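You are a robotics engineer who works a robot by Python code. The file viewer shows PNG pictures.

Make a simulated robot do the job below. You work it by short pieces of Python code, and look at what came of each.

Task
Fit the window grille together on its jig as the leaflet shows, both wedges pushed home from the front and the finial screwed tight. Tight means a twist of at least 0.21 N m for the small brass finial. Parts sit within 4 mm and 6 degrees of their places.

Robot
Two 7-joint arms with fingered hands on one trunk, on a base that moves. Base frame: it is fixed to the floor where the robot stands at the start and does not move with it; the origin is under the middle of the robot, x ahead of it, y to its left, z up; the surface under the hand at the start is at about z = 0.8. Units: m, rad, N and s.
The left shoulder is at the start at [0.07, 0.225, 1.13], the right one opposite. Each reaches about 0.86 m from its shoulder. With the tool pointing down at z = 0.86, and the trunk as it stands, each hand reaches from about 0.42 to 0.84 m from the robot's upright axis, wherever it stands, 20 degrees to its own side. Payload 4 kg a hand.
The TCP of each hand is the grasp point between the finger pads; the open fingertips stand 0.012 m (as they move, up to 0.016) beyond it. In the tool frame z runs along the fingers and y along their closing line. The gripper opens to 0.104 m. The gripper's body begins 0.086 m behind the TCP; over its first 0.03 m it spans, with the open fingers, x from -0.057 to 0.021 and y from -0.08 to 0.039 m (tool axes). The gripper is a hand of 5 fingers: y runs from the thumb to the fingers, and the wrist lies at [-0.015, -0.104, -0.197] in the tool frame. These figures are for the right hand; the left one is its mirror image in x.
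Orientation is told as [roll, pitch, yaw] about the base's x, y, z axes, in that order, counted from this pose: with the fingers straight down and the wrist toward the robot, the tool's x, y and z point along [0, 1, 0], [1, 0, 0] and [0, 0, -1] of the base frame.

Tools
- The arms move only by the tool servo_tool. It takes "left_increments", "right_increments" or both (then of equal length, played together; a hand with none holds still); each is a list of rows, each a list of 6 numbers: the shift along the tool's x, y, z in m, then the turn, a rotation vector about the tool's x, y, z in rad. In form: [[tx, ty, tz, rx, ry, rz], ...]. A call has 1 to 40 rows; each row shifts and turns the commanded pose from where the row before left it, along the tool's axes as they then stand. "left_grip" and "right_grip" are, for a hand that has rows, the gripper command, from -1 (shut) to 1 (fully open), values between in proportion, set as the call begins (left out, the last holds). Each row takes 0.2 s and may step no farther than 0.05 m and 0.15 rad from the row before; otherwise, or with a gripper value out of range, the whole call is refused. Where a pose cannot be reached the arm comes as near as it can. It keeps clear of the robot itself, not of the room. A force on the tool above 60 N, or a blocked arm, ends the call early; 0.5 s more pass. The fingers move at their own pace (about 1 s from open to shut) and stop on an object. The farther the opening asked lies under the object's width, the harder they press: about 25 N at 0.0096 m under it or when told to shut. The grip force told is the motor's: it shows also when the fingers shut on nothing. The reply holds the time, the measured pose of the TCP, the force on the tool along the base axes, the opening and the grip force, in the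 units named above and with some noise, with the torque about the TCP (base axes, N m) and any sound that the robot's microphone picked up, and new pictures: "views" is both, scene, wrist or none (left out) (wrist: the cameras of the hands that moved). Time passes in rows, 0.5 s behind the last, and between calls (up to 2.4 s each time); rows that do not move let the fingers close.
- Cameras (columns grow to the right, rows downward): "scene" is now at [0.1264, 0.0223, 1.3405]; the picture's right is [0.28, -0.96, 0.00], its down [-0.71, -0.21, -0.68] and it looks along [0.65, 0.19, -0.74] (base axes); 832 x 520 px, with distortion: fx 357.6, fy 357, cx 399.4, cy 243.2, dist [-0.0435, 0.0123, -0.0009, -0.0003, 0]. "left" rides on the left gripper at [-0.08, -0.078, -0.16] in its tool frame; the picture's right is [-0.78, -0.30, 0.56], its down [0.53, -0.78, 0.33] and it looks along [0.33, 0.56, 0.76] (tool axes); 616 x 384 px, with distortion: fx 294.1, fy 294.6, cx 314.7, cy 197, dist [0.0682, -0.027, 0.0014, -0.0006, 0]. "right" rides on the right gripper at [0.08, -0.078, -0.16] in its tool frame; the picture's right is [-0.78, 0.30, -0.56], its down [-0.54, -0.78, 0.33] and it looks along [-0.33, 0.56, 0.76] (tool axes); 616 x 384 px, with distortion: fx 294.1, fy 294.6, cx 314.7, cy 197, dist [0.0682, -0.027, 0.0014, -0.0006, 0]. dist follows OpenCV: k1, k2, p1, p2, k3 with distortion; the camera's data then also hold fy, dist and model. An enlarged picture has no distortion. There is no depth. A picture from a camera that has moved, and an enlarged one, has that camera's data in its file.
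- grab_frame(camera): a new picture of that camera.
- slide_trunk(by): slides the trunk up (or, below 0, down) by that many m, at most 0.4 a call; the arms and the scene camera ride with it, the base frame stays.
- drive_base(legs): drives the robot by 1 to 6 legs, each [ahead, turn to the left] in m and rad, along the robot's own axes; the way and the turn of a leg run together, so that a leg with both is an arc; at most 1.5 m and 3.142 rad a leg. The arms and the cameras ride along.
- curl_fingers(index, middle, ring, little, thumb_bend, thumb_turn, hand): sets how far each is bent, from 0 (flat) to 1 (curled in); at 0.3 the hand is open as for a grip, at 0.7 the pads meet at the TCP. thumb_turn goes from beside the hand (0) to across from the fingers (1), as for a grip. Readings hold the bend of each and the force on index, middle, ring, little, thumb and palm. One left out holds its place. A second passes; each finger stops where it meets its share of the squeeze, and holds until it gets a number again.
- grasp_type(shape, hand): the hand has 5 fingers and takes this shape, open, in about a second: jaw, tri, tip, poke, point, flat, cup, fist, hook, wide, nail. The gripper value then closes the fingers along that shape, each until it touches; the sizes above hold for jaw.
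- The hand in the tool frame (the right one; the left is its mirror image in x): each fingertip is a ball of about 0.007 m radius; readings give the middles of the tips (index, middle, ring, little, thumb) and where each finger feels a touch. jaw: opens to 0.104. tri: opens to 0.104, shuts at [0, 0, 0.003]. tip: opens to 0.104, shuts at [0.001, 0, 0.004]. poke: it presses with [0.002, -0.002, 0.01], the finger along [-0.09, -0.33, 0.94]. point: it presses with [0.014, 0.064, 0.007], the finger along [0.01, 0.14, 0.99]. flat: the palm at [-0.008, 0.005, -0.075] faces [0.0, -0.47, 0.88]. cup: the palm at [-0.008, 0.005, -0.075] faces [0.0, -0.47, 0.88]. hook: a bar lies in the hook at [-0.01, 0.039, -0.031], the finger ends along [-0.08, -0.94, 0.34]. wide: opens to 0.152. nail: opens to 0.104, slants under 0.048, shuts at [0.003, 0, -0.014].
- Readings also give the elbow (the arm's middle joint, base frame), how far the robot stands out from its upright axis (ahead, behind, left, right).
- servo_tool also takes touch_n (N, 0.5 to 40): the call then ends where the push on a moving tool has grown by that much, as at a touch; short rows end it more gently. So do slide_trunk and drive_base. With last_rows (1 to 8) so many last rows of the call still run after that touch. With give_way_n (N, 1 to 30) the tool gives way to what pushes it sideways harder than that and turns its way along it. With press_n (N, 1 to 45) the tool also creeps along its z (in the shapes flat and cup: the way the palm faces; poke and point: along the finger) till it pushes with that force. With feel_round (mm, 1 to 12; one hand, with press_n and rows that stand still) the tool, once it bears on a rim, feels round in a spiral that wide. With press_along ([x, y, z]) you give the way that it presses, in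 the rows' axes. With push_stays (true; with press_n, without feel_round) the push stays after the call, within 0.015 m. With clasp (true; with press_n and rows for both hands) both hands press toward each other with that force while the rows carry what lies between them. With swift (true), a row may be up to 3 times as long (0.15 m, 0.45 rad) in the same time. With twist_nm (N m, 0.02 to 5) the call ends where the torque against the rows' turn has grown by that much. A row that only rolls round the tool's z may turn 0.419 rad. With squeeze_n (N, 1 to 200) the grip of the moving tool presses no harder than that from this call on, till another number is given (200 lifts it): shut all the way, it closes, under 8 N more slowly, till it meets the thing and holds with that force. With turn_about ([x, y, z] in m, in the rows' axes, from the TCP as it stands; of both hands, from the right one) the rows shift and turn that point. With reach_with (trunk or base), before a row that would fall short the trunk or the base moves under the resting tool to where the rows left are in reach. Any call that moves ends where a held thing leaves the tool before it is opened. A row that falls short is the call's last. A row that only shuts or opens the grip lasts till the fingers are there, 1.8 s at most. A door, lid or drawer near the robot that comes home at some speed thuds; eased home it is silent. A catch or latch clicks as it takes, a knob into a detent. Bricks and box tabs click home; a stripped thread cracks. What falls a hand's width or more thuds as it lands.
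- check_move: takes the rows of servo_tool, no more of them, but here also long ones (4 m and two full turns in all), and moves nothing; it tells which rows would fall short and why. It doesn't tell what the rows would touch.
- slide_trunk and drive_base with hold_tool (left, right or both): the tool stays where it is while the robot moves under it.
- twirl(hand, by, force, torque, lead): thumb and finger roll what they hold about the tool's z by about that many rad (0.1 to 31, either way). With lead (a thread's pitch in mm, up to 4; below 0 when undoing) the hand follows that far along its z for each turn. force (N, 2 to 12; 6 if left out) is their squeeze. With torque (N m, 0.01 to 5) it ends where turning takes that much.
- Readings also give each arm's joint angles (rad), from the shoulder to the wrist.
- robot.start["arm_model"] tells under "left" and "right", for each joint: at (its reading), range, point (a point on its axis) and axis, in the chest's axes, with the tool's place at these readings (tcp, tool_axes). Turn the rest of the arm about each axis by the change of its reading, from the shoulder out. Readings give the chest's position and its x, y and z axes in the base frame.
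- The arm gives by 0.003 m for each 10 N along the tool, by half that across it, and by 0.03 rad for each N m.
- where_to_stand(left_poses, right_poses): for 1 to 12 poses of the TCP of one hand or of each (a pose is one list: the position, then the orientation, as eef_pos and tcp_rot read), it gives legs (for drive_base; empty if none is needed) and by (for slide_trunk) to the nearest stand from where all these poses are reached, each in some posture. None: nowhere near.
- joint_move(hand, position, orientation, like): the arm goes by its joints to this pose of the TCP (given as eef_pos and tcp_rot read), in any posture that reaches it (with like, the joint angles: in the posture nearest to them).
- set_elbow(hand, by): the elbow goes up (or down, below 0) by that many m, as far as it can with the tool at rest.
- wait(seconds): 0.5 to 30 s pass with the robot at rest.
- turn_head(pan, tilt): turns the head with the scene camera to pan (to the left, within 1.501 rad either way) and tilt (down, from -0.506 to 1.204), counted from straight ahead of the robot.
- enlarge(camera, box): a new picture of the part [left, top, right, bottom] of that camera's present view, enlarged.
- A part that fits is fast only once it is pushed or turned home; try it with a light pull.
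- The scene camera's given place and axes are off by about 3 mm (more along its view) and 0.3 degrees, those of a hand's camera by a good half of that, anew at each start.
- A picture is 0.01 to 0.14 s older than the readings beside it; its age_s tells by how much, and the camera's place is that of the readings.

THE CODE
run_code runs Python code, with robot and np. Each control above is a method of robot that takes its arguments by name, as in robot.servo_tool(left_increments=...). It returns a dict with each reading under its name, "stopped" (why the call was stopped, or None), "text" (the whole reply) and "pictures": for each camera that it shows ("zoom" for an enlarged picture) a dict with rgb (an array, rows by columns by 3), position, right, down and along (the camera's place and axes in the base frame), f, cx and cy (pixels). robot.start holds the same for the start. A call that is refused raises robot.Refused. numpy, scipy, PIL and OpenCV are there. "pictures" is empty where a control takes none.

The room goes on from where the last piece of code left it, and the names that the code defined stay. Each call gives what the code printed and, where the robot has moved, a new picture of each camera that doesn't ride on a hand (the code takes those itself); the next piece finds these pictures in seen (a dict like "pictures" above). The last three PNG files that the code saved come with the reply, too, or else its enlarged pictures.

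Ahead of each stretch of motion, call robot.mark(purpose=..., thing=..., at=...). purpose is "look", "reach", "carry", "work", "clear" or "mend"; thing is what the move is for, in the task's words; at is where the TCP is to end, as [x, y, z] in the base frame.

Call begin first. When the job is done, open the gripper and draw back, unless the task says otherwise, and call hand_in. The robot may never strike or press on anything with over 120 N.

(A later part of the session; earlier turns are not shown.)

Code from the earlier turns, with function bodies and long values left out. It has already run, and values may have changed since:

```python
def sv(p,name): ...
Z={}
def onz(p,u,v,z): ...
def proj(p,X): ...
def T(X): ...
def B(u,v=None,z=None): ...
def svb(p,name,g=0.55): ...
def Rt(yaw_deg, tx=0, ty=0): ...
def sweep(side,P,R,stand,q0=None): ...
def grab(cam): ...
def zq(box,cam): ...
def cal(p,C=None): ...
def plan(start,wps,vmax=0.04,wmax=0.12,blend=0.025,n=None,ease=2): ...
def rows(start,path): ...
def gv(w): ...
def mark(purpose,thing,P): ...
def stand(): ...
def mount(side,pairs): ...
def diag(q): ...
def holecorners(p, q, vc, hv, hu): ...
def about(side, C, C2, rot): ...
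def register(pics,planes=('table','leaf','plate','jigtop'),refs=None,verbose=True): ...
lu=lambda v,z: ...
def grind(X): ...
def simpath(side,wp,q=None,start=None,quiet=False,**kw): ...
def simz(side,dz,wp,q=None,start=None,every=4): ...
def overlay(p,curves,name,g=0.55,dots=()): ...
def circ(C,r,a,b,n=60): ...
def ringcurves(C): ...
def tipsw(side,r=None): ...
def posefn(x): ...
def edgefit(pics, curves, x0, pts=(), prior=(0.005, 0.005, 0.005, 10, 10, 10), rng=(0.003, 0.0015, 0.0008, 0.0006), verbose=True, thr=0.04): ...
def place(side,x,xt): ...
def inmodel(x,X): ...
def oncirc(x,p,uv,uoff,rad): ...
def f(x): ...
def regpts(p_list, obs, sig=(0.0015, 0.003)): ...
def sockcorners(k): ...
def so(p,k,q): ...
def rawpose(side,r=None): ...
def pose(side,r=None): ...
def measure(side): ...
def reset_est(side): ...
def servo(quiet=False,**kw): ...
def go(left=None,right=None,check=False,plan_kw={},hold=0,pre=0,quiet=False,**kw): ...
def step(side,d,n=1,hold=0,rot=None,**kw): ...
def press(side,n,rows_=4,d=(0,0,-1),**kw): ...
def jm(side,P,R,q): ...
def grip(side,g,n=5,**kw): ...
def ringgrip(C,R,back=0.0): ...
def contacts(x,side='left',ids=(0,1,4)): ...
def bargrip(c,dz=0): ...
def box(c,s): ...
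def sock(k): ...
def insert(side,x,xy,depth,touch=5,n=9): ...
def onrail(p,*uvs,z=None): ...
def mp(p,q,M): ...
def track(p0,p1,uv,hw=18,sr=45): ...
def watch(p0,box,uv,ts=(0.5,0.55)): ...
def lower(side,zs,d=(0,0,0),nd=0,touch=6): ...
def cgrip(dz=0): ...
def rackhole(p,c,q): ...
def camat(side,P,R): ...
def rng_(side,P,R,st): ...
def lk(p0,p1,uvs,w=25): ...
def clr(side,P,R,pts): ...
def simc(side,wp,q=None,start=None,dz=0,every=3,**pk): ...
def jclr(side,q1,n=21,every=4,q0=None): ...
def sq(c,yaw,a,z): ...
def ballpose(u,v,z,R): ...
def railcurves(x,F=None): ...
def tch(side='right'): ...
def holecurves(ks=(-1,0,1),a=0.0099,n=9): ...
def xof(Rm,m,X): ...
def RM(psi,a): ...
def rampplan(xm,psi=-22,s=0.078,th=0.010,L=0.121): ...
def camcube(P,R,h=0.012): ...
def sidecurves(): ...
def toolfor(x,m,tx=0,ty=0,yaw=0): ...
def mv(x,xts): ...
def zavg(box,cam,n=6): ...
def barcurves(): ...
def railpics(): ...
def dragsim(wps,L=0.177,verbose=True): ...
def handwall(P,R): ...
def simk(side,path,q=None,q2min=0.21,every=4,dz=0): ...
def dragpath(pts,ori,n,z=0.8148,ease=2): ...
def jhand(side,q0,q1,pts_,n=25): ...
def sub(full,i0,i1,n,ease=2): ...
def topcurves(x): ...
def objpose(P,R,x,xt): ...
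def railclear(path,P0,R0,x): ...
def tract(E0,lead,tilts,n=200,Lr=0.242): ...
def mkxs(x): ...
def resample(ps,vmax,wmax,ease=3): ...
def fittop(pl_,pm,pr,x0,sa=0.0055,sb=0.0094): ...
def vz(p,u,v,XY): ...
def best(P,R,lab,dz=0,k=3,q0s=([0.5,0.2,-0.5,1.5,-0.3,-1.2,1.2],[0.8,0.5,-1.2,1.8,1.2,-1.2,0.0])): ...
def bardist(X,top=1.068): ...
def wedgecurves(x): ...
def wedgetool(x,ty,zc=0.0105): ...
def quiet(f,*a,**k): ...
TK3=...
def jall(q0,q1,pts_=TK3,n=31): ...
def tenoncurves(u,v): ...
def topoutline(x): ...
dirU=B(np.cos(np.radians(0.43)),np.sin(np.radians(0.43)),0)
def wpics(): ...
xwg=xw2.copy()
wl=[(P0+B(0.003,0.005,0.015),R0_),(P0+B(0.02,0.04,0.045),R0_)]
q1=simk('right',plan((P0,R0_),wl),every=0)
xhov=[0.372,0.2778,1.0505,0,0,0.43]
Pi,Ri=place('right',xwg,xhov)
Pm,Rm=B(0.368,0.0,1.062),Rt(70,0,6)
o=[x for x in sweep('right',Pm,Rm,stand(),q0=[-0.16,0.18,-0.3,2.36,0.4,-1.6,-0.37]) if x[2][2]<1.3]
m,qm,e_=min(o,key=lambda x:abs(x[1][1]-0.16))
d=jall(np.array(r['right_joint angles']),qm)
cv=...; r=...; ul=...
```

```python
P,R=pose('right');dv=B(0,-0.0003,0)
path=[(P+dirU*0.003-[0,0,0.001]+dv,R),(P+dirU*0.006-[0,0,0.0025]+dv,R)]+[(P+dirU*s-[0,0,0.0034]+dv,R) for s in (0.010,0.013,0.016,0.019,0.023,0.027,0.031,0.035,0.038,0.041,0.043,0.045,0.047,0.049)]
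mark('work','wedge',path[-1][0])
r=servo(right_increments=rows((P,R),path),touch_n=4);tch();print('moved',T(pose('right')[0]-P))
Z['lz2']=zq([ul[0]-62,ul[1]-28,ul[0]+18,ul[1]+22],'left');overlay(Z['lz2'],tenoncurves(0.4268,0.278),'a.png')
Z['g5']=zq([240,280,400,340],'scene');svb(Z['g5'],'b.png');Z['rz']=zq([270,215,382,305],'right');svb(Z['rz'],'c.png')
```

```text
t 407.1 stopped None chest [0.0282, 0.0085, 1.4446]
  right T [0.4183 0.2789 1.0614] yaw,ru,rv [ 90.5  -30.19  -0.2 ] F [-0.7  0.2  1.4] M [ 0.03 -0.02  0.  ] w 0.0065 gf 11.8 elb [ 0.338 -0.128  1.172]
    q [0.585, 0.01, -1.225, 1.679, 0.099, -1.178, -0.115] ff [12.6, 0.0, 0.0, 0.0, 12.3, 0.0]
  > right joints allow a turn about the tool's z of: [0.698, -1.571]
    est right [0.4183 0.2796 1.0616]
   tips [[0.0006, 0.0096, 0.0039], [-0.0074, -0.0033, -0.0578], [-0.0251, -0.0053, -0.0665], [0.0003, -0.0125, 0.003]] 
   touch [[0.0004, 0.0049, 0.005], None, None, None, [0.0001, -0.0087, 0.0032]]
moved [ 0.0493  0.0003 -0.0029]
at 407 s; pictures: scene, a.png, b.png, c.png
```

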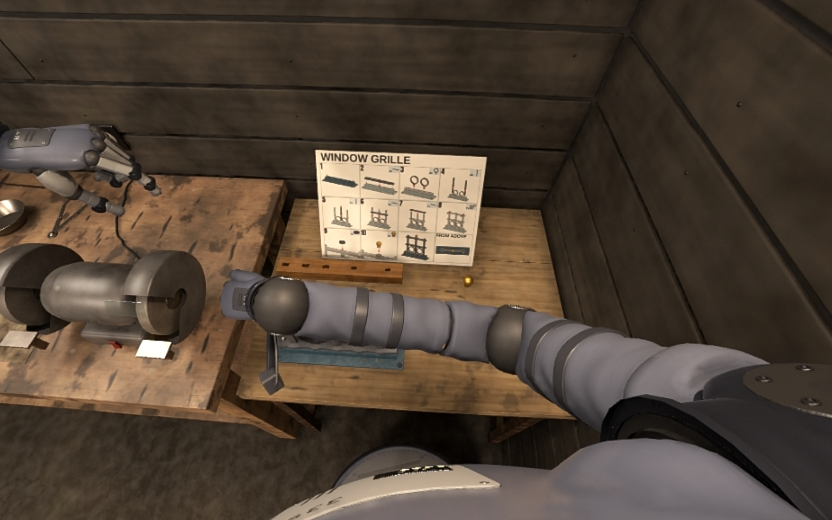

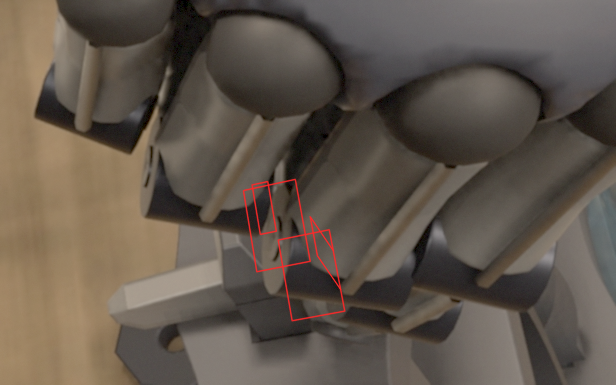

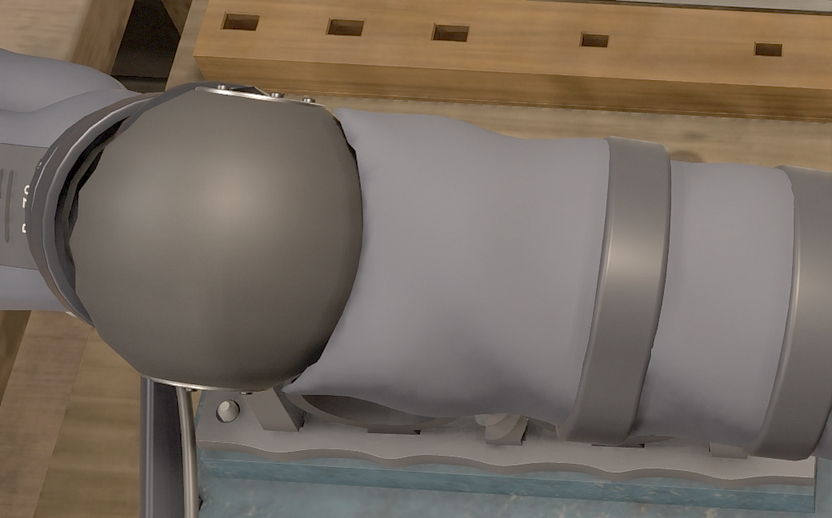

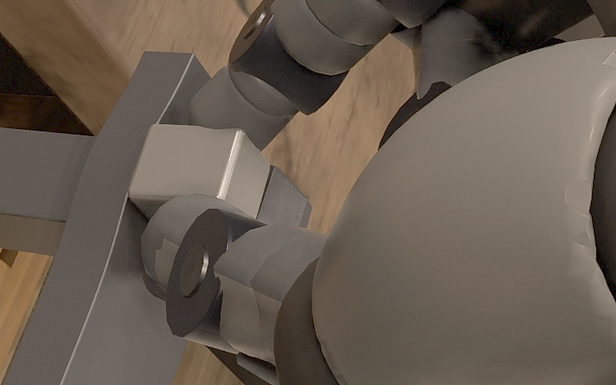

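```python
Z['lz3']=zq([ul[0]-52,ul[1]-2,ul[0]-8,ul[1]+25],'left');svb(Z['lz3'],'a.png',0.5)
Z['rz']=zq([285,228,339,275],'right');svb(Z['rz'],'c.png')
```

```text
at 407 s; pictures: a.png, c.png
```

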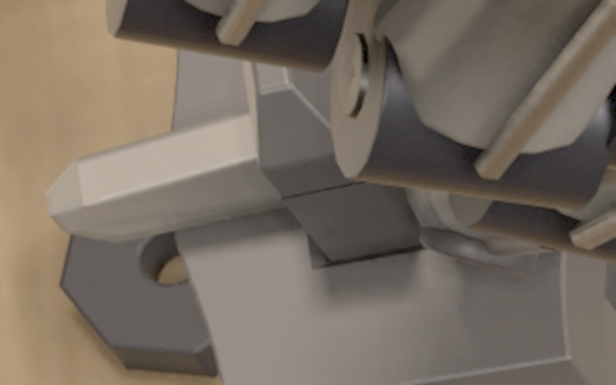

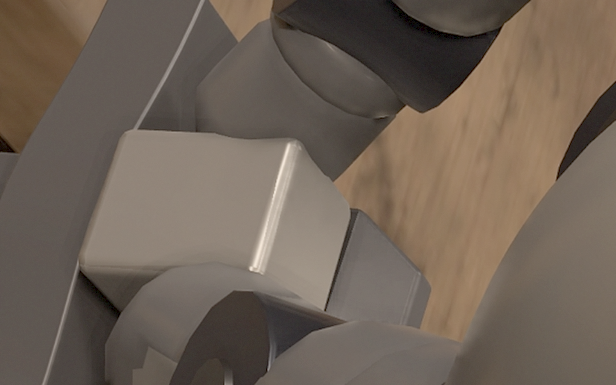

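```python
pc=cal(Z['lz3'])
tc=(T(onz(pc,313,269,1.046))+T(onz(pc,446,247,1.046)))/2;print('slot chamfer back corner',T(onz(pc,313,269,1.046)),'tenon base',T(onz(pc,331,264,1.046)),T(onz(pc,420,247,1.046)))
print('cap',T(onz(pc,283,200,1.057)),'tip flat',T(onz(pc,259,92,1.0677)),T(onz(pc,291,87,1.0677)))
print('blade cham top',T(onz(pc,77,160,1.0537)),T(onz(pc,84,205,1.0537)),'nose',T(onz(pc,50,216,1.049)),'cham bottom',T(onz(pc,108,241,1.046)))
pc=cal(Z['g4']);print('wedge 1: cham top',T(onz(pc,380,120,1.0537)),'tip flat',T(onz(pc,357,230,1.0677)),'head rear',T(onz(pc,352,350,1.0624)))
pc=cal(Z['rz']);print('head rear bottom',T(onz(pc,80,268,1.046)),T(onz(pc,124,130,1.046)),'rail edge',T(onz(pc,66,325,1.046)),T(onz(pc,138,124,1.046)))
```

```text
slot chamfer back corner [0.4374 0.2888 1.046 ] tenon base [0.4358 0.2886 1.046 ] [0.4284 0.2884 1.046 ]
cap [0.436  0.2881 1.057 ] tip flat [0.4338 0.2839 1.0677] [0.4312 0.284  1.0677]
blade cham top [0.454  0.2781 1.0537] [0.4539 0.2829 1.0537] nose [0.4585 0.2805 1.049 ] cham bottom [0.4545 0.2823 1.046 ]
wedge 1: cham top [0.4529 0.0782 1.0537] tip flat [0.4286 0.0783 1.0677] head rear [0.4131 0.0776 1.0624]
head rear bottom [0.4202 0.2738 1.046 ] [0.4188 0.286  1.046 ] rail edge [0.4213 0.2692 1.046 ] [0.4203 0.2875 1.046 ]
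at 407 s; pictures: none, as the robot has not moved
```

```python
P1,R=pose('right')
path=[(P1+dirU*s+[0,0,0.0003],R) for s in (0.001,0.002,0.003,0.004,0.005)]
r=servo(right_increments=rows((P1,R),path)+[[0.]*6]*2,touch_n=3);tch();print('moved',T(pose('right')[0]-P1))
Z['lz3']=zq([ul[0]-56,ul[1]-2,ul[0]-12,ul[1]+25],'left');svb(Z['lz3'],'a.png',0.5)
Z['rz']=zq([285,228,339,275],'right');svb(Z['rz'],'c.png')
Z['ft']=zq([265,325,415,380],'scene');svb(Z['ft'],'b.png')
```

```text
t 408.7 stopped None chest [0.0281, 0.0085, 1.4446]
  right T [0.4246 0.2801 1.0619] yaw,ru,rv [ 90.5  -30.19  -0.2 ] F [-1.   0.3  0.3] M [ 0.01 -0.   -0.04] w 0.007 gf 12.2 elb [ 0.339 -0.131  1.174]
    q [0.592, 0.014, -1.218, 1.67, 0.11, -1.169, -0.122] ff [12.7, 0.0, 0.1, 0.1, 12.2, 0.0]
  > right joints allow a turn about the tool's z of: [0.698, -1.571]
    est right [0.4234 0.2796 1.062 ]
   tips [[0.0006, 0.0096, 0.0039], [-0.0074, -0.0033, -0.0578], [-0.0251, -0.0053, -0.0665], [0.0003, -0.0125, 0.003]] 
   touch [[0.0003, 0.005, 0.0037], None, None, None, [0.0005, -0.0084, 0.0033]]
moved [0.0052 0.     0.0004]
at 409 s; pictures: scene, a.png, c.png, b.png
```

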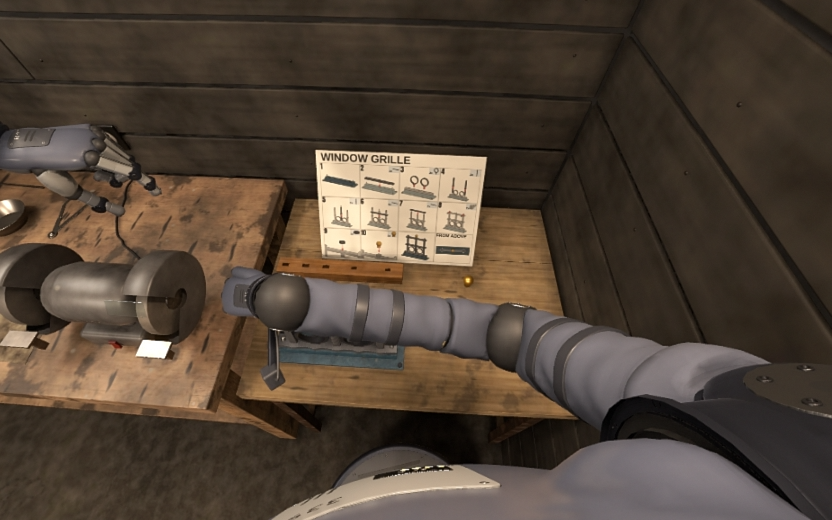

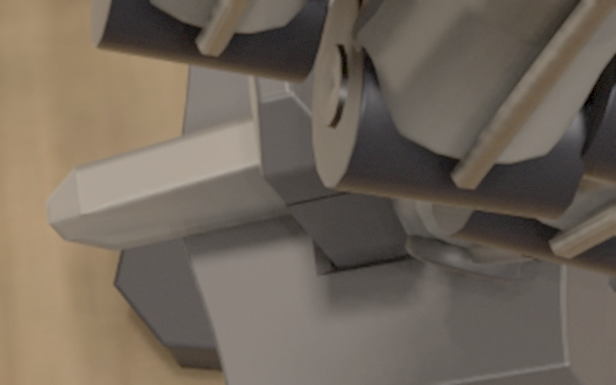

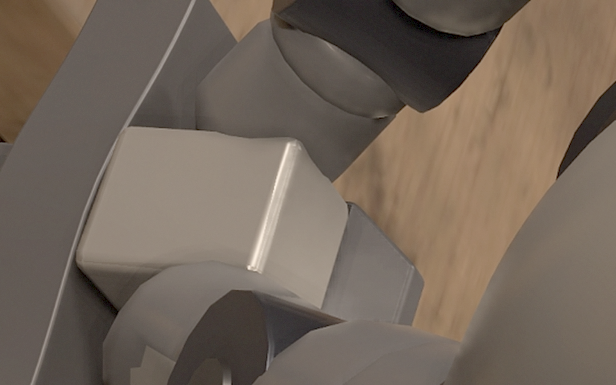

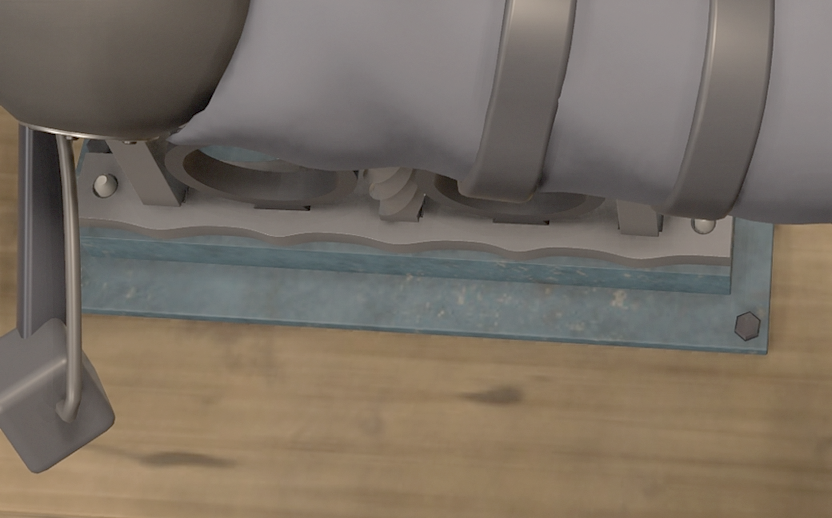

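```python
r=step('right',(-0.0102,0,0),n=5,hold=1,quiet=True)
mark('clear','wedge',pose('right')[0]+B(-0.01,0,0.03))
r=grip('right',gv(0.03),3);tch()
Z['lz2']=zq([ul[0]-62,ul[1]-28,ul[0]+18,ul[1]+22],'left');overlay(Z['lz2'],tenoncurves(0.4268,0.278),'a.png')
Z['rz']=zq([270,215,382,305],'right');svb(Z['rz'],'c.png')
def pinchpose(u,v,tx=-14,ty=0,dz=0):
    R=Rt(0.43,tx,ty);return B(u-0.0072,v,1.0608+dz)-R@np.array([0.0005,-0.001,0.0035]),R
P,R=pose('right')
for ty in (0,10,20):
    Pp,Rp=pinchpose(0.4268,0.278,ty=ty);Pq,Rq=pinchpose(0.4284,0.0778,ty=ty)
    wp=[(P+B(-0.008,0,0.028),R),(Pp+[0,0,0.028],Rp),(Pp,Rp)];pl=plan((P,R),wp,vmax=0.025,blend=0.006);print(ty);q1=simk('right',pl,every=0)
    pl=plan((Pp,Rp),[(Pp+[0,0,0.025],Rp),(Pq+[0,0,0.025],Rq),(Pq,Rq)],vmax=0.03,blend=0.006);simk('right',pl,q=q1,every=0)
```

```text
t 411.9 stopped None chest [0.0284, 0.0084, 1.4446]
  right T [0.4143 0.2792 1.0608] yaw,ru,rv [ 90.57 -30.19  -0.07] F [-0.1 -0.3 -0.2] M [ 0.03 -0.03 -0.01] w 0.0309 gf 0.1 elb [ 0.336 -0.13   1.173]
    q [0.578, 0.007, -1.23, 1.684, 0.089, -1.185, -0.11] ff [0.0, 0.1, 0.0, 0.0, 0.0, 0.0]
  > right joints allow a turn about the tool's z of: [0.698, -1.571]
    est right [0.4134 0.2796 1.0619]
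   tips [[-0.001, 0.022, 0.0034], [-0.0087, -0.0052, -0.0483], [-0.0249, -0.0071, -0.0561], [0.0005, -0.0226, 0.003]] 
   touch None
0
 min cam,wrist,fore,wall,margin,handwall [0.166 0.058 0.112 0.167 0.126 0.593] n 18 q [ 0.75 -0.24 -1.49  1.39 -0.17 -1.83  1.65]
 min cam,wrist,fore,wall,margin,handwall [ 0.168  0.058  0.113  0.064 -0.015  0.397] n 11 q [ 0.66  0.34 -1.54  2.1  -0.22 -1.96  1.67]
10
 min cam,wrist,fore,wall,margin,handwall [0.167 0.057 0.109 0.167 0.238 0.575] n 18 q [ 0.69 -0.14 -1.47  1.53 -0.24 -1.72  1.72]
 min cam,wrist,fore,wall,margin,handwall [0.178 0.057 0.111 0.024 0.15  0.375] n 11 q [ 0.59  0.45 -1.5   2.17 -0.29 -1.77  1.74]
20
 min cam,wrist,fore,wall,margin,handwall [0.166 0.056 0.111 0.165 0.349 0.556] n 19 q [ 0.64 -0.04 -1.46  1.63 -0.3  -1.58  1.81]
 min cam,wrist,fore,wall,margin,handwall [ 0.177  0.056  0.113 -0.014  0.245  0.355] n 11 q [ 0.54  0.57 -1.49  2.22 -0.36 -1.56  1.86]
at 412 s; pictures: scene, a.png, c.png
```

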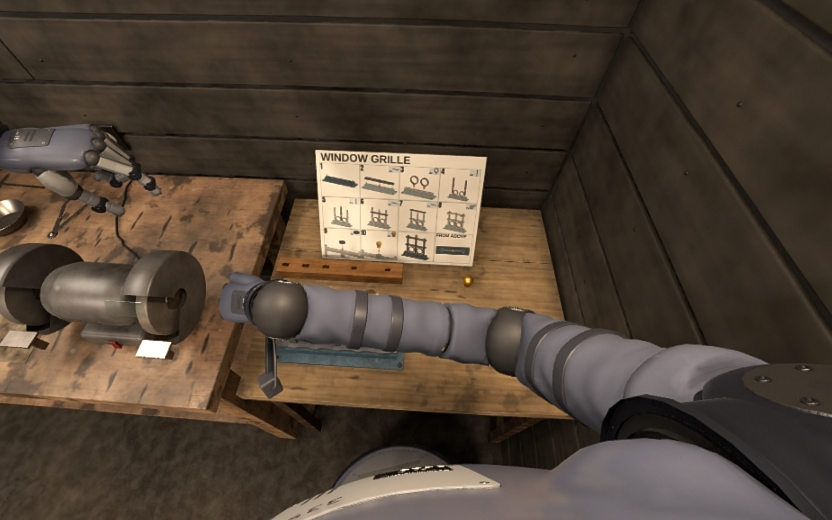

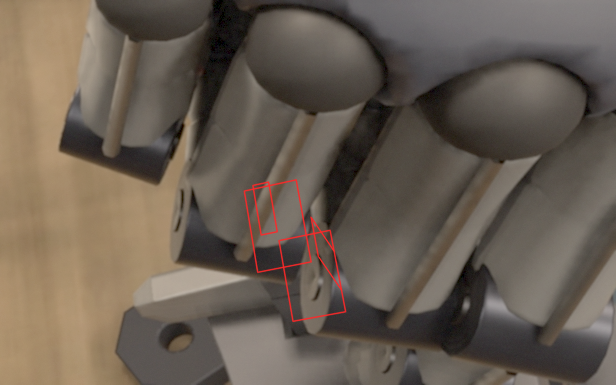

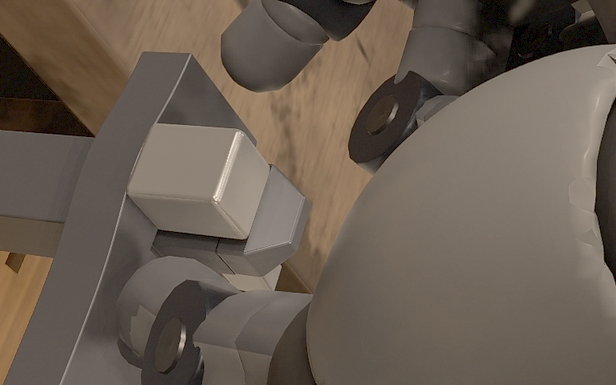

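```python
import inspect
for c in ['scene','left','right']:
    p=grab(c); Z['now_'+c]=p
    sv(p,'now_'+c+'.png') if False else None
from PIL import Image
for c in ['scene','left','right']:
    im=Image.fromarray(Z['now_'+c]['rgb']); im=im.resize((im.width*2,im.height*2),Image.LANCZOS); im.save('now_'+c+'.png')
print(pose('right'))
```

```text
(array([0.3267, 0.3773, 1.0619]), array([[-0.8328, -0.2697,  0.4834],
       [-0.232 ,  0.963 ,  0.1375],
       [-0.5026,  0.0024, -0.8645]]))
at 412 s; pictures: now_scene.png, now_left.png, now_right.png
```

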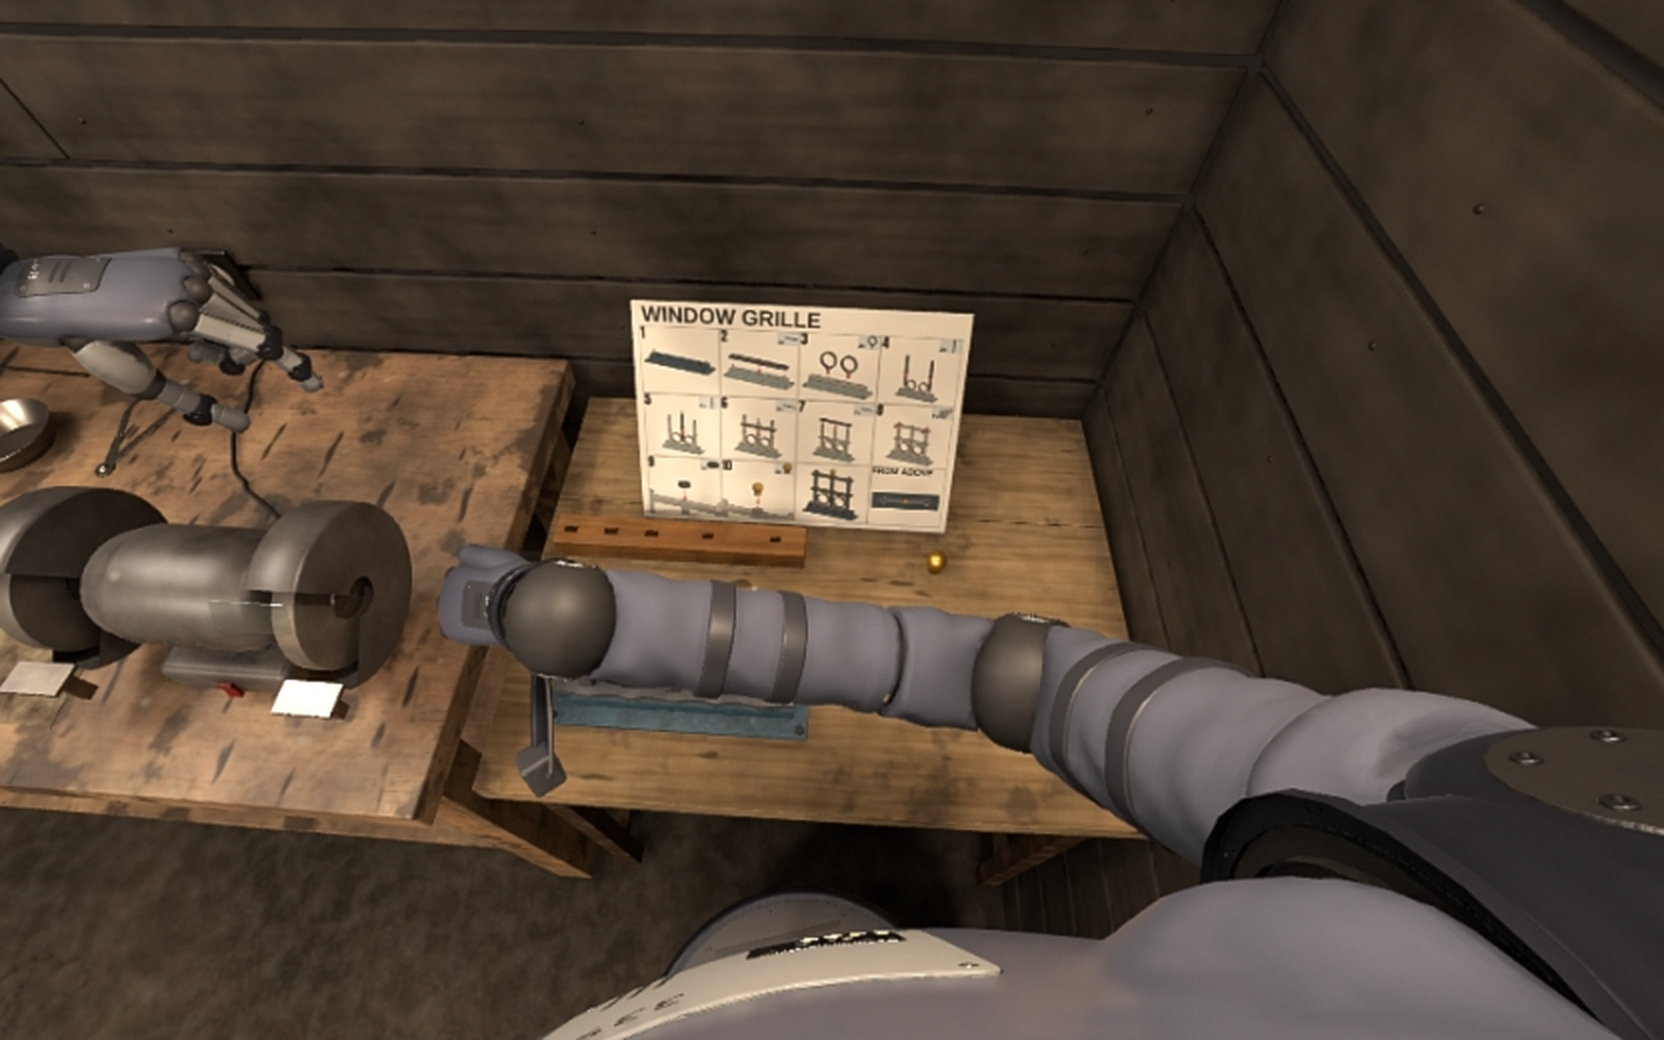

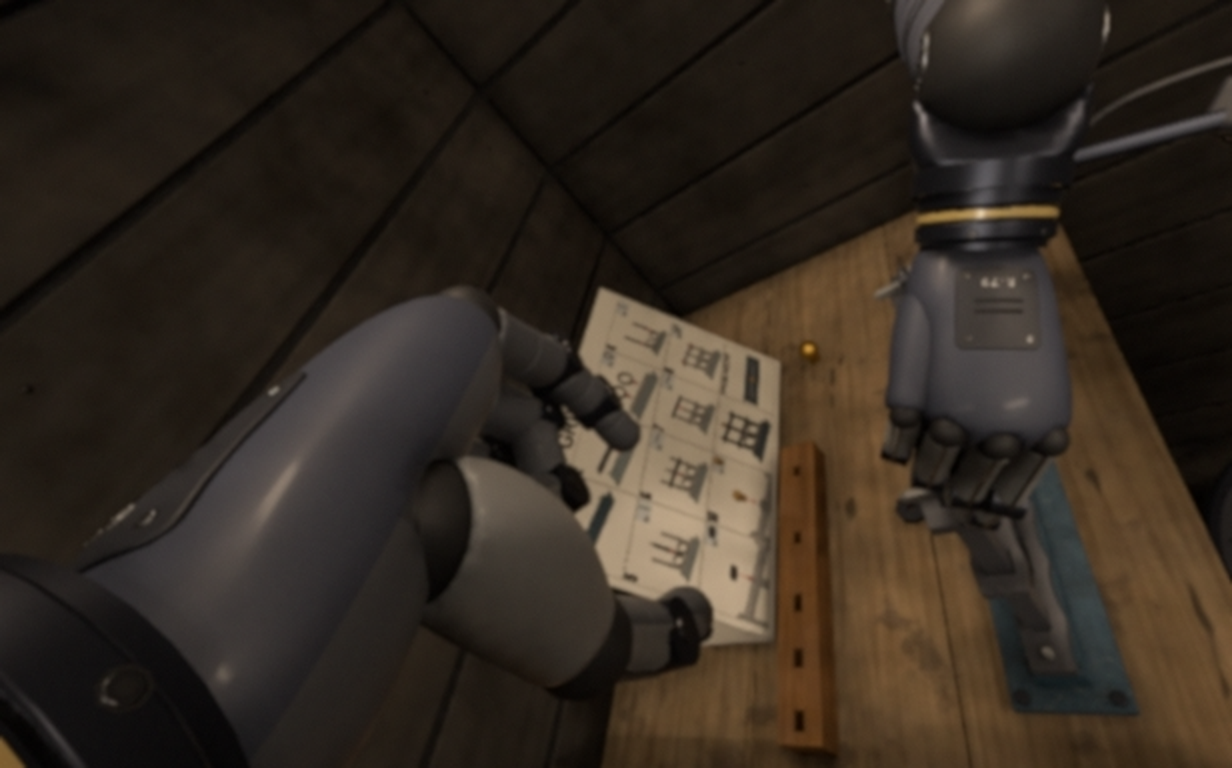

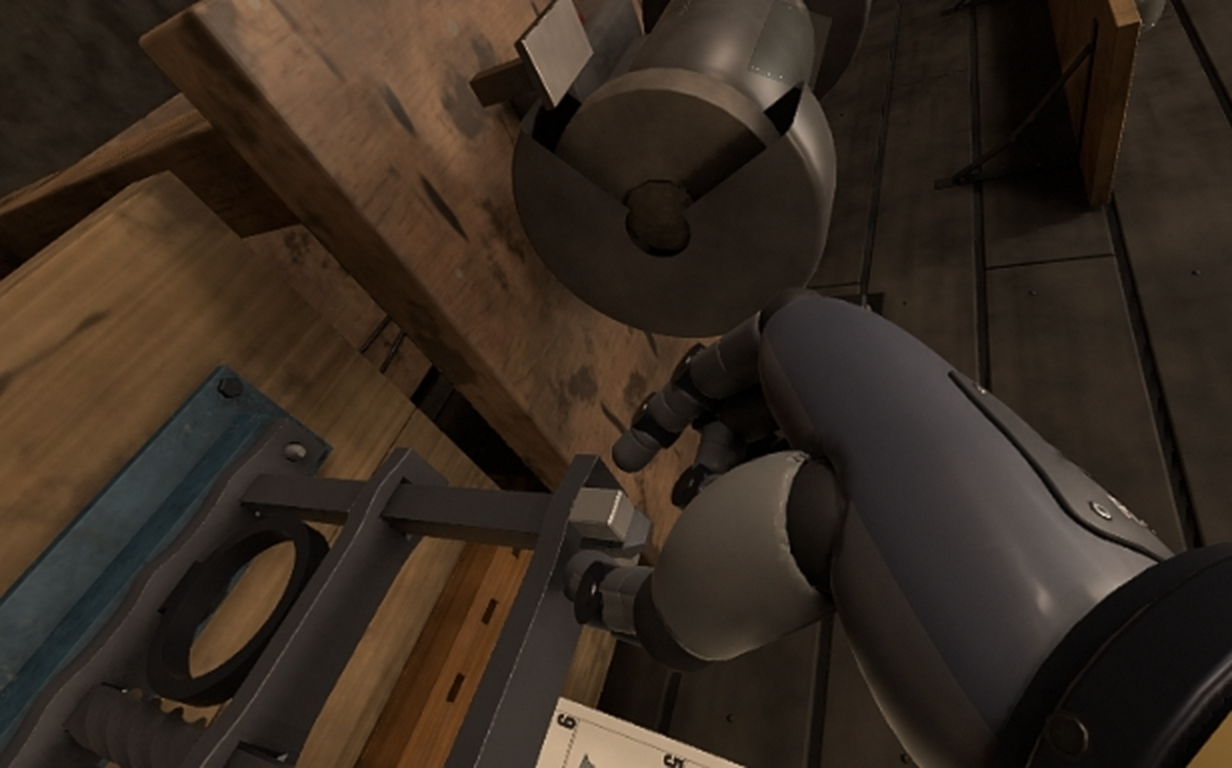

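```python
P,R=pose('right')
Pp,Rp=pinchpose(0.4268,0.278,ty=10)
wps=[(P+B(np.array([-0.008,0,0.028])),R),(Pp+[0,0,0.028],Rp)]
path=plan((P,R),wps,vmax=0.03,wmax=0.13,blend=0.008)
q=simk('right',path,every=3)
print(T(Pp))
```

```text
   [0.411 0.28  1.071] cam 0.168 wrist 0.067 fore 0.114 wall 0.167 m 0.41 j2 elb [ 0.33 -0.13  1.17] [ 0.58  0.   -1.23]
   [0.408 0.279 1.09 ] cam 0.188 wrist 0.086 fore 0.121 wall 0.172 m 0.39 j2 elb [ 0.34 -0.12  1.17] [ 0.59 -0.01 -1.25]
   [0.411 0.279 1.091] cam 0.192 wrist 0.084 fore 0.122 wall 0.178 m 0.37 j2 elb [ 0.33 -0.12  1.17] [ 0.58 -0.03 -1.29]
   [0.414 0.278 1.091] cam 0.197 wrist 0.083 fore 0.119 wall 0.193 m 0.35 j2 elb [ 0.36 -0.1   1.2 ] [ 0.71 -0.05 -1.43]
   [0.418 0.277 1.092] cam 0.199 wrist 0.082 fore 0.118 wall 0.213 m 0.30 j2 elb [ 0.36 -0.08  1.21] [ 0.76 -0.1  -1.49]
   [0.42  0.277 1.092] cam 0.199 wrist 0.082 fore 0.117 wall 0.225 m 0.22 j6 elb [ 0.35 -0.07  1.21] [ 0.75 -0.15 -1.47]
 min cam,wrist,fore,wall,margin,handwall [0.168 0.067 0.114 0.167 0.22  0.575] n 16 q [ 0.75 -0.15 -1.47  1.58 -0.18 -1.79  1.72]
[0.4198 0.2769 1.0643]
at 412 s; pictures: none, as the robot has not moved
```

```python
mark('reach','left wedge (to push it home against its tenon)',Pp)
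P,R=pose('right')
wps=[(P+B(np.array([-0.008,0,0.028])),R),(Pp+[0,0,0.028],Rp),(Pp+[0,0,0.012],Rp)]
r=go(right=wps,plan_kw=dict(vmax=0.03,wmax=0.13,blend=0.008),right_grip=gv(0.045),hold=1)
tch()
pl=zq([420,200,540,290],'left');svb(pl,'a.png')
pr=zq([240,190,390,320],'right');svb(pr,'b.png')
Z['sqL0']=pl;Z['sqR0']=pr
print(T(tipsw('right')[0]),T(tipsw('right')[4]))
```

```text
t 415.6 stopped None chest [0.0285, 0.0085, 1.445]
  right T [0.4212 0.2774 1.0758] yaw,ru,rv [  3.02   9.51 -14.06] F [ 0.4  0.6 -0.3] M [-0.04 -0.01  0.04] w 0.0441 gf 0.2 elb [ 0.343 -0.072  1.2  ]
    q [0.71, -0.143, -1.459, 1.553, -0.215, -1.745, 1.705] ff [0.0, 0.0, 0.0, 0.0, 0.0, 0.0]
  > right joints allow a turn about the tool's z of: [0.175, -1.92]
    est right [0.4203 0.2769 1.0762]
   tips [[-0.0002, 0.0288, 0.004], [-0.0091, -0.0046, -0.0467], [-0.0249, -0.0071, -0.0561], [-0.0003, -0.0302, 0.0027]] 
   touch None
[0.4501 0.2783 1.0788] [0.3925 0.2773 1.0659]
at 416 s; pictures: scene, a.png, b.png
```

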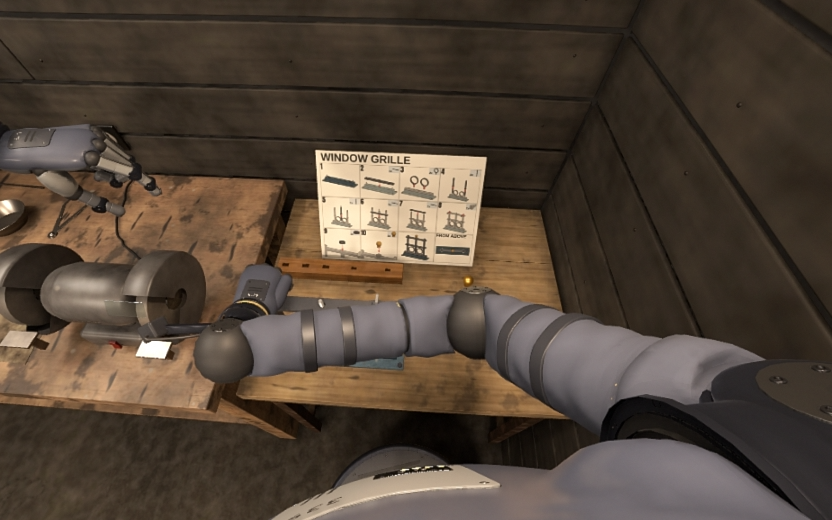

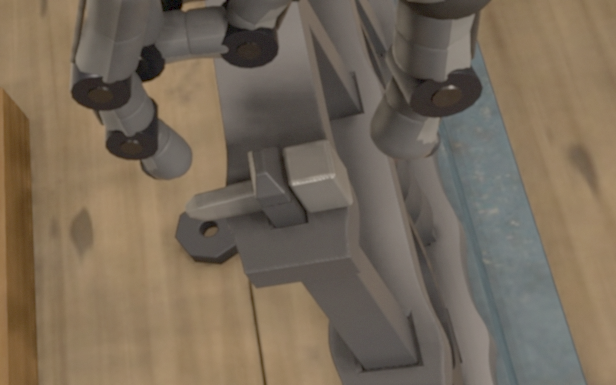

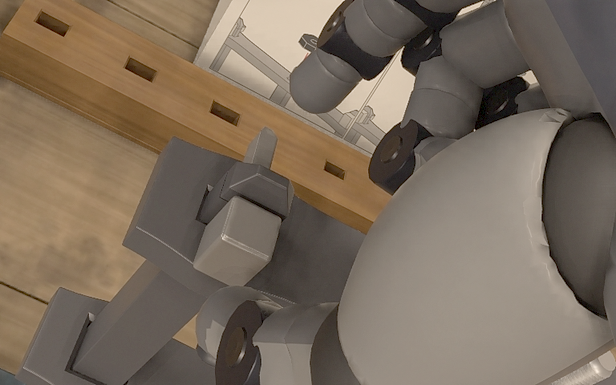

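```python
tw=tipsw('right')
cur=tenoncurves(0.4268,0.278)+wedgecurves([0.4268-0.0124,0.278,1.046,0,0,0.43])
a=overlay(Z['sqL0'],cur,None,dots=[(tw[0],0.007),(tw[4],0.007)])
b=overlay(Z['sqR0'],cur,None,dots=[(tw[0],0.007),(tw[4],0.007)])
Image.fromarray(a).resize((1232,770)).save('a.png');Image.fromarray(b).resize((1232,770)).save('b.png')
```

```text
at 416 s; pictures: a.png, b.png
```

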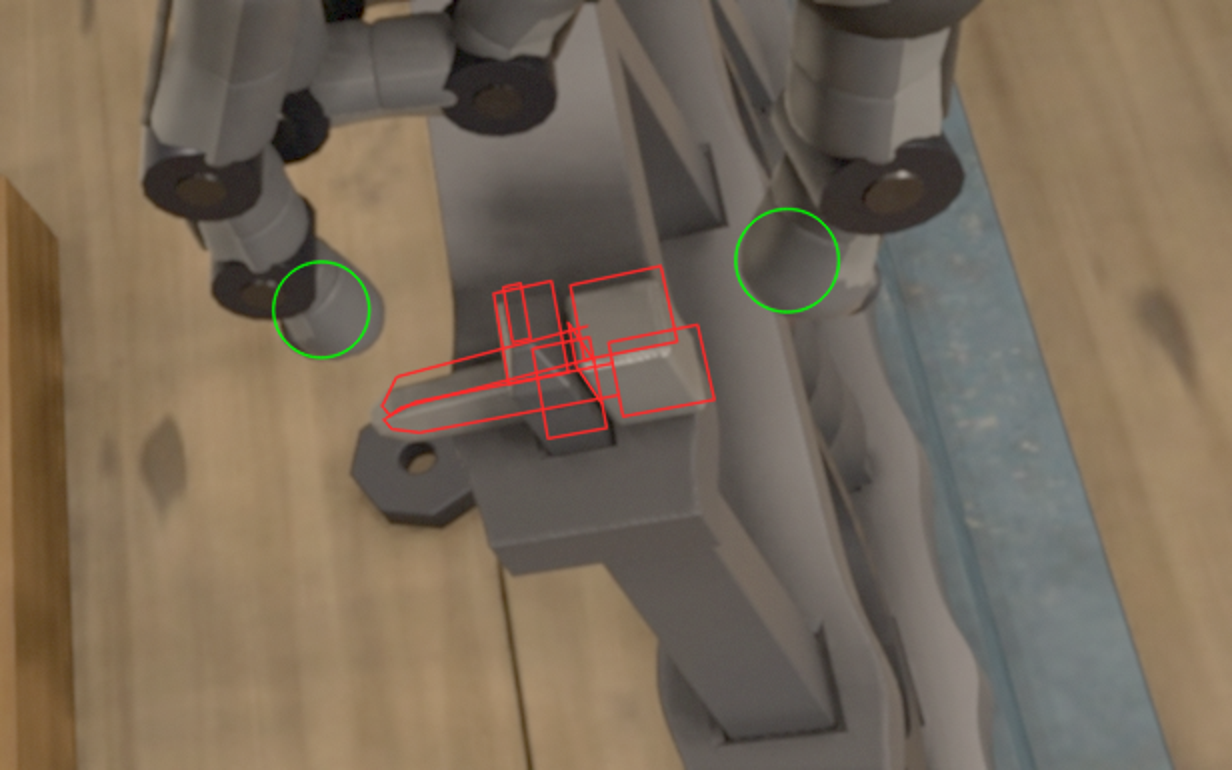

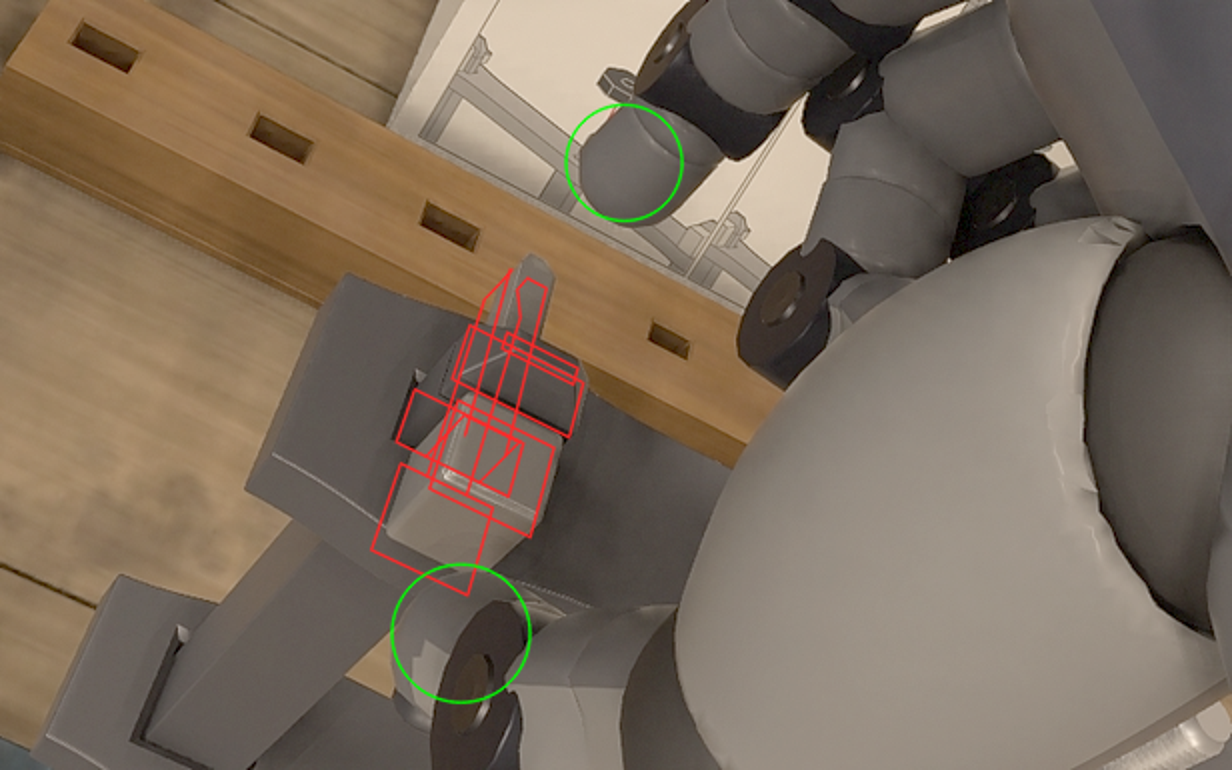

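```python
Pp2=Pp+B(np.array([0.001,0.0002,0]))
r=go(right=[(Pp2,Rp)],plan_kw=dict(vmax=0.008,wmax=0.1,ease=1),touch_n=5)
mark('work','left wedge (push home)',Pp2)
r=grip('right',-1,n=6,squeeze_n=10)
tch()
pl=zq([440,215,520,275],'left');svb(pl,'a.png')
pr=zq([260,200,380,300],'right');svb(pr,'b.png')
Z['sqL1']=pl;Z['sqR1']=pr
print(T(tipsw('right')[0]),T(tipsw('right')[4]))
```

```text
t 416.6 stopped None chest [0.0285, 0.0085, 1.4467]
  right T [0.4208 0.2768 1.0636] yaw,ru,rv [  3.16   9.4  -14.06] F [0.  0.  0.4] M [-0.01  0.01  0.01] w 0.0441 gf 0.0 elb [ 0.355 -0.072  1.207]
    q [0.75, -0.138, -1.522, 1.525, -0.159, -1.728, 1.778] ff [0.1, 0.1, 0.0, 0.0, 0.0, 0.1]
  > right joints allow a turn about the tool's z of: [0.175, -2.094]
    est right [0.4207 0.2769 1.0641]
t 422.8 stopped None chest [0.0285, 0.0086, 1.4467]
  right T [0.4208 0.277  1.064 ] yaw,ru,rv [  3.16   9.4  -14.06] F [ 0.4 -0.1  0.6] M [-0.04  0.01 -0.01] w 0.0163 gf 10.5 elb [ 0.355 -0.073  1.212]
    q [0.75, -0.138, -1.52, 1.525, -0.159, -1.728, 1.777] ff [8.8, 0.1, 0.0, 0.0, 8.4, 0.0]
  > right joints allow a turn about the tool's z of: [0.175, -2.094]
    est right [0.4207 0.2769 1.0641]
   tips [[0.0003, 0.0135, 0.0041], [-0.0082, -0.0011, -0.0591], [-0.0259, -0.0041, -0.0655], [0.0003, -0.0159, 0.0029]] 
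   touch [[0.0, 0.0107, 0.0047], None, None, None, [0.0007, -0.0113, 0.0045]]
[0.4348 0.2782 1.0634] [0.406  0.2776 1.0575]
at 424 s; pictures: scene, a.png, b.png
```

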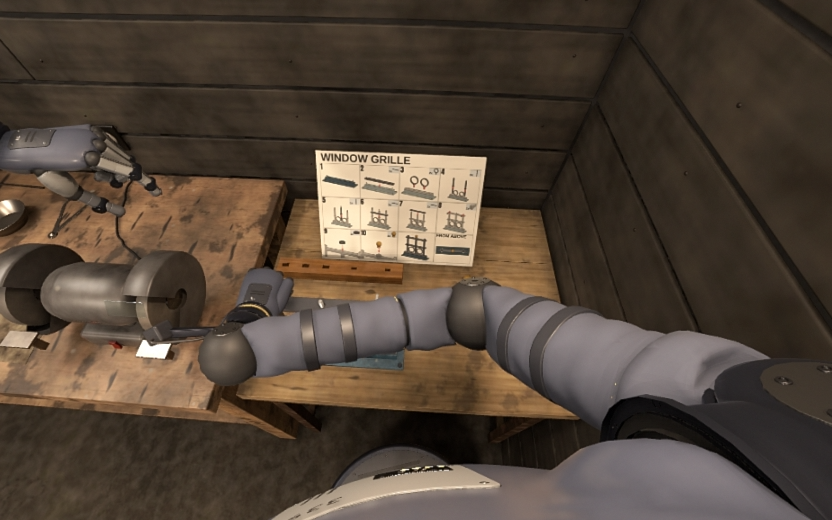

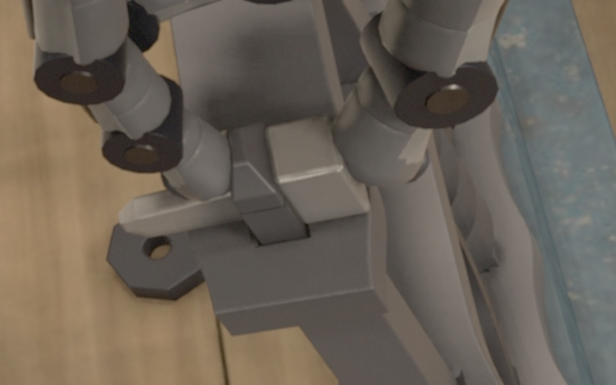

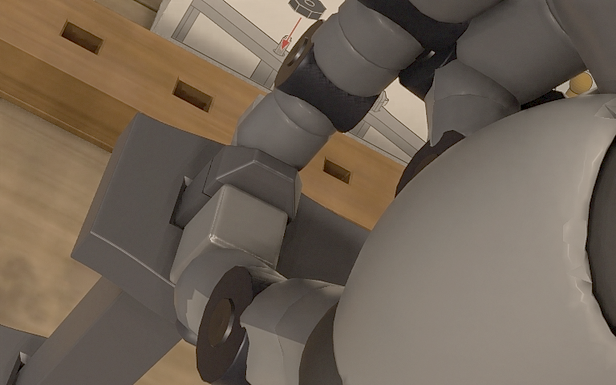

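```python
r=grip('right',-1,n=2,squeeze_n=14)
tch()
P,R=pose('right')
Pq,Rq=pinchpose(0.4284,0.0778,ty=10)
wps=[(P+[0,0,0.03],R),(Pq+[0,0,0.03],Rq),(Pq+[0,0,0.012],Rq)]
path=plan((P,R),wps,vmax=0.035,wmax=0.13,blend=0.008)
q=simk('right',path,every=2)
```

```text
t 426.6 stopped None chest [0.0284, 0.0087, 1.4467]
  right T [0.4208 0.2771 1.0639] yaw,ru,rv [  3.16   9.4  -14.06] F [0.5 0.2 1. ] M [ 0.03 -0.03  0.  ] w 0.0158 gf 13.9 elb [ 0.355 -0.073  1.212]
    q [0.75, -0.138, -1.52, 1.525, -0.159, -1.728, 1.777] ff [12.8, 0.1, 0.0, 0.0, 12.1, 0.1]
  > right joints allow a turn about the tool's z of: [0.175, -2.094]
    est right [0.4207 0.2769 1.0641]
   tips [[0.0003, 0.0135, 0.0041], [-0.0082, -0.0011, -0.0591], [-0.0259, -0.0041, -0.0655], [-0.0004, -0.0146, 0.001]] 
   touch [[0.0002, 0.01, 0.0054], None, None, None, [0.0, -0.0104, 0.004]]
   [0.421 0.277 1.074] cam 0.185 wrist 0.065 fore 0.114 wall 0.223 m 0.26 j6 elb [ 0.36 -0.07  1.21] [ 0.76 -0.14 -1.51]
   [0.421 0.245 1.094] cam 0.201 wrist 0.084 fore 0.123 wall 0.197 m 0.18 j6 elb [ 0.37 -0.1   1.21] [ 0.77 -0.05 -1.5 ]
   [0.421 0.183 1.094] cam 0.200 wrist 0.082 fore 0.142 wall 0.140 m 0.14 j6 elb [ 0.38 -0.15  1.21] [ 0.74  0.13 -1.51]
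   [0.421 0.121 1.094] cam 0.200 wrist 0.081 fore 0.170 wall 0.080 m 0.13 j6 elb [ 0.39 -0.22  1.21] [ 0.72  0.31 -1.53]
   [0.421 0.077 1.086] cam 0.194 wrist 0.076 fore 0.187 wall 0.033 m 0.17 j6 elb [ 0.38 -0.26  1.21] [ 0.7   0.45 -1.56]
   [0.421 0.077 1.076] cam 0.187 wrist 0.067 fore 0.181 wall 0.030 m 0.19 j6 elb [ 0.38 -0.26  1.21] [ 0.68  0.45 -1.57]
 min cam,wrist,fore,wall,margin,handwall [0.185 0.065 0.114 0.03  0.13  0.375] n 10 q [ 0.68  0.45 -1.57  2.2  -0.22 -1.82  1.81]
at 427 s; pictures: scene
```

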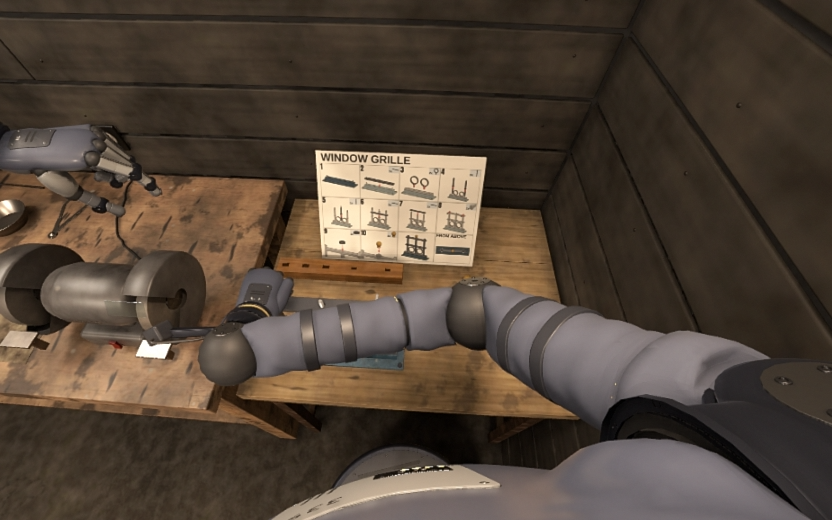

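```python
Pq,Rq=pinchpose(0.4284+0.001,0.078,ty=10)
mark('reach','right wedge (to push it home against its tenon)',Pq)
P,R=pose('right')
wps=[(P+[0,0,0.024],R),(Pq+[0,0,0.024],Rq),(Pq+[0,0,0.012],Rq)]
r=go(right=wps,plan_kw=dict(vmax=0.03,wmax=0.13,blend=0.008),right_grip=gv(0.045),pre=2,hold=1)
tch()
tw=tipsw('right')
pl=zq([420,140,540,260],'left')
pr=zq([260,200,380,300],'right')
Z['sqL2']=pl;Z['sqR2']=pr
cur=tenoncurves(0.4284,0.0778)+wedgecurves([0.4284-0.0107,0.0778,1.046,0,0,0.43])
a=overlay(pl,cur,None,dots=[(tw[0],0.007),(tw[4],0.007)])
b=overlay(pr,cur,None,dots=[(tw[0],0.007),(tw[4],0.007)])
Image.fromarray(a).save('a.png');Image.fromarray(b).resize((b.shape[1]*2,b.shape[0]*2)).save('b.png')
```

```text
t 431.2 stopped None chest [0.0292, 0.0086, 1.4442]
  right T [0.4213 0.0773 1.0765] yaw,ru,rv [  2.67   9.67 -14.13] F [0.6 0.3 0.2] M [0.03 0.04 0.02] w 0.045 gf 0.0 elb [ 0.378 -0.262  1.206]
    q [0.695, 0.45, -1.571, 2.203, -0.213, -1.826, 1.81] ff [0.1, 0.0, 0.1, 0.1, 0.0, 0.1]
  > right joints allow a turn about the tool's z of: [0.873, -2.269]
    est right [0.4219 0.0771 1.0766]
   tips [[0.0002, 0.0301, 0.0029], [-0.0087, -0.0035, -0.047], [-0.0252, -0.0072, -0.0557], [-0.0001, -0.0315, 0.0033]] 
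   touch None
at 431 s; pictures: scene, a.png, b.png
```

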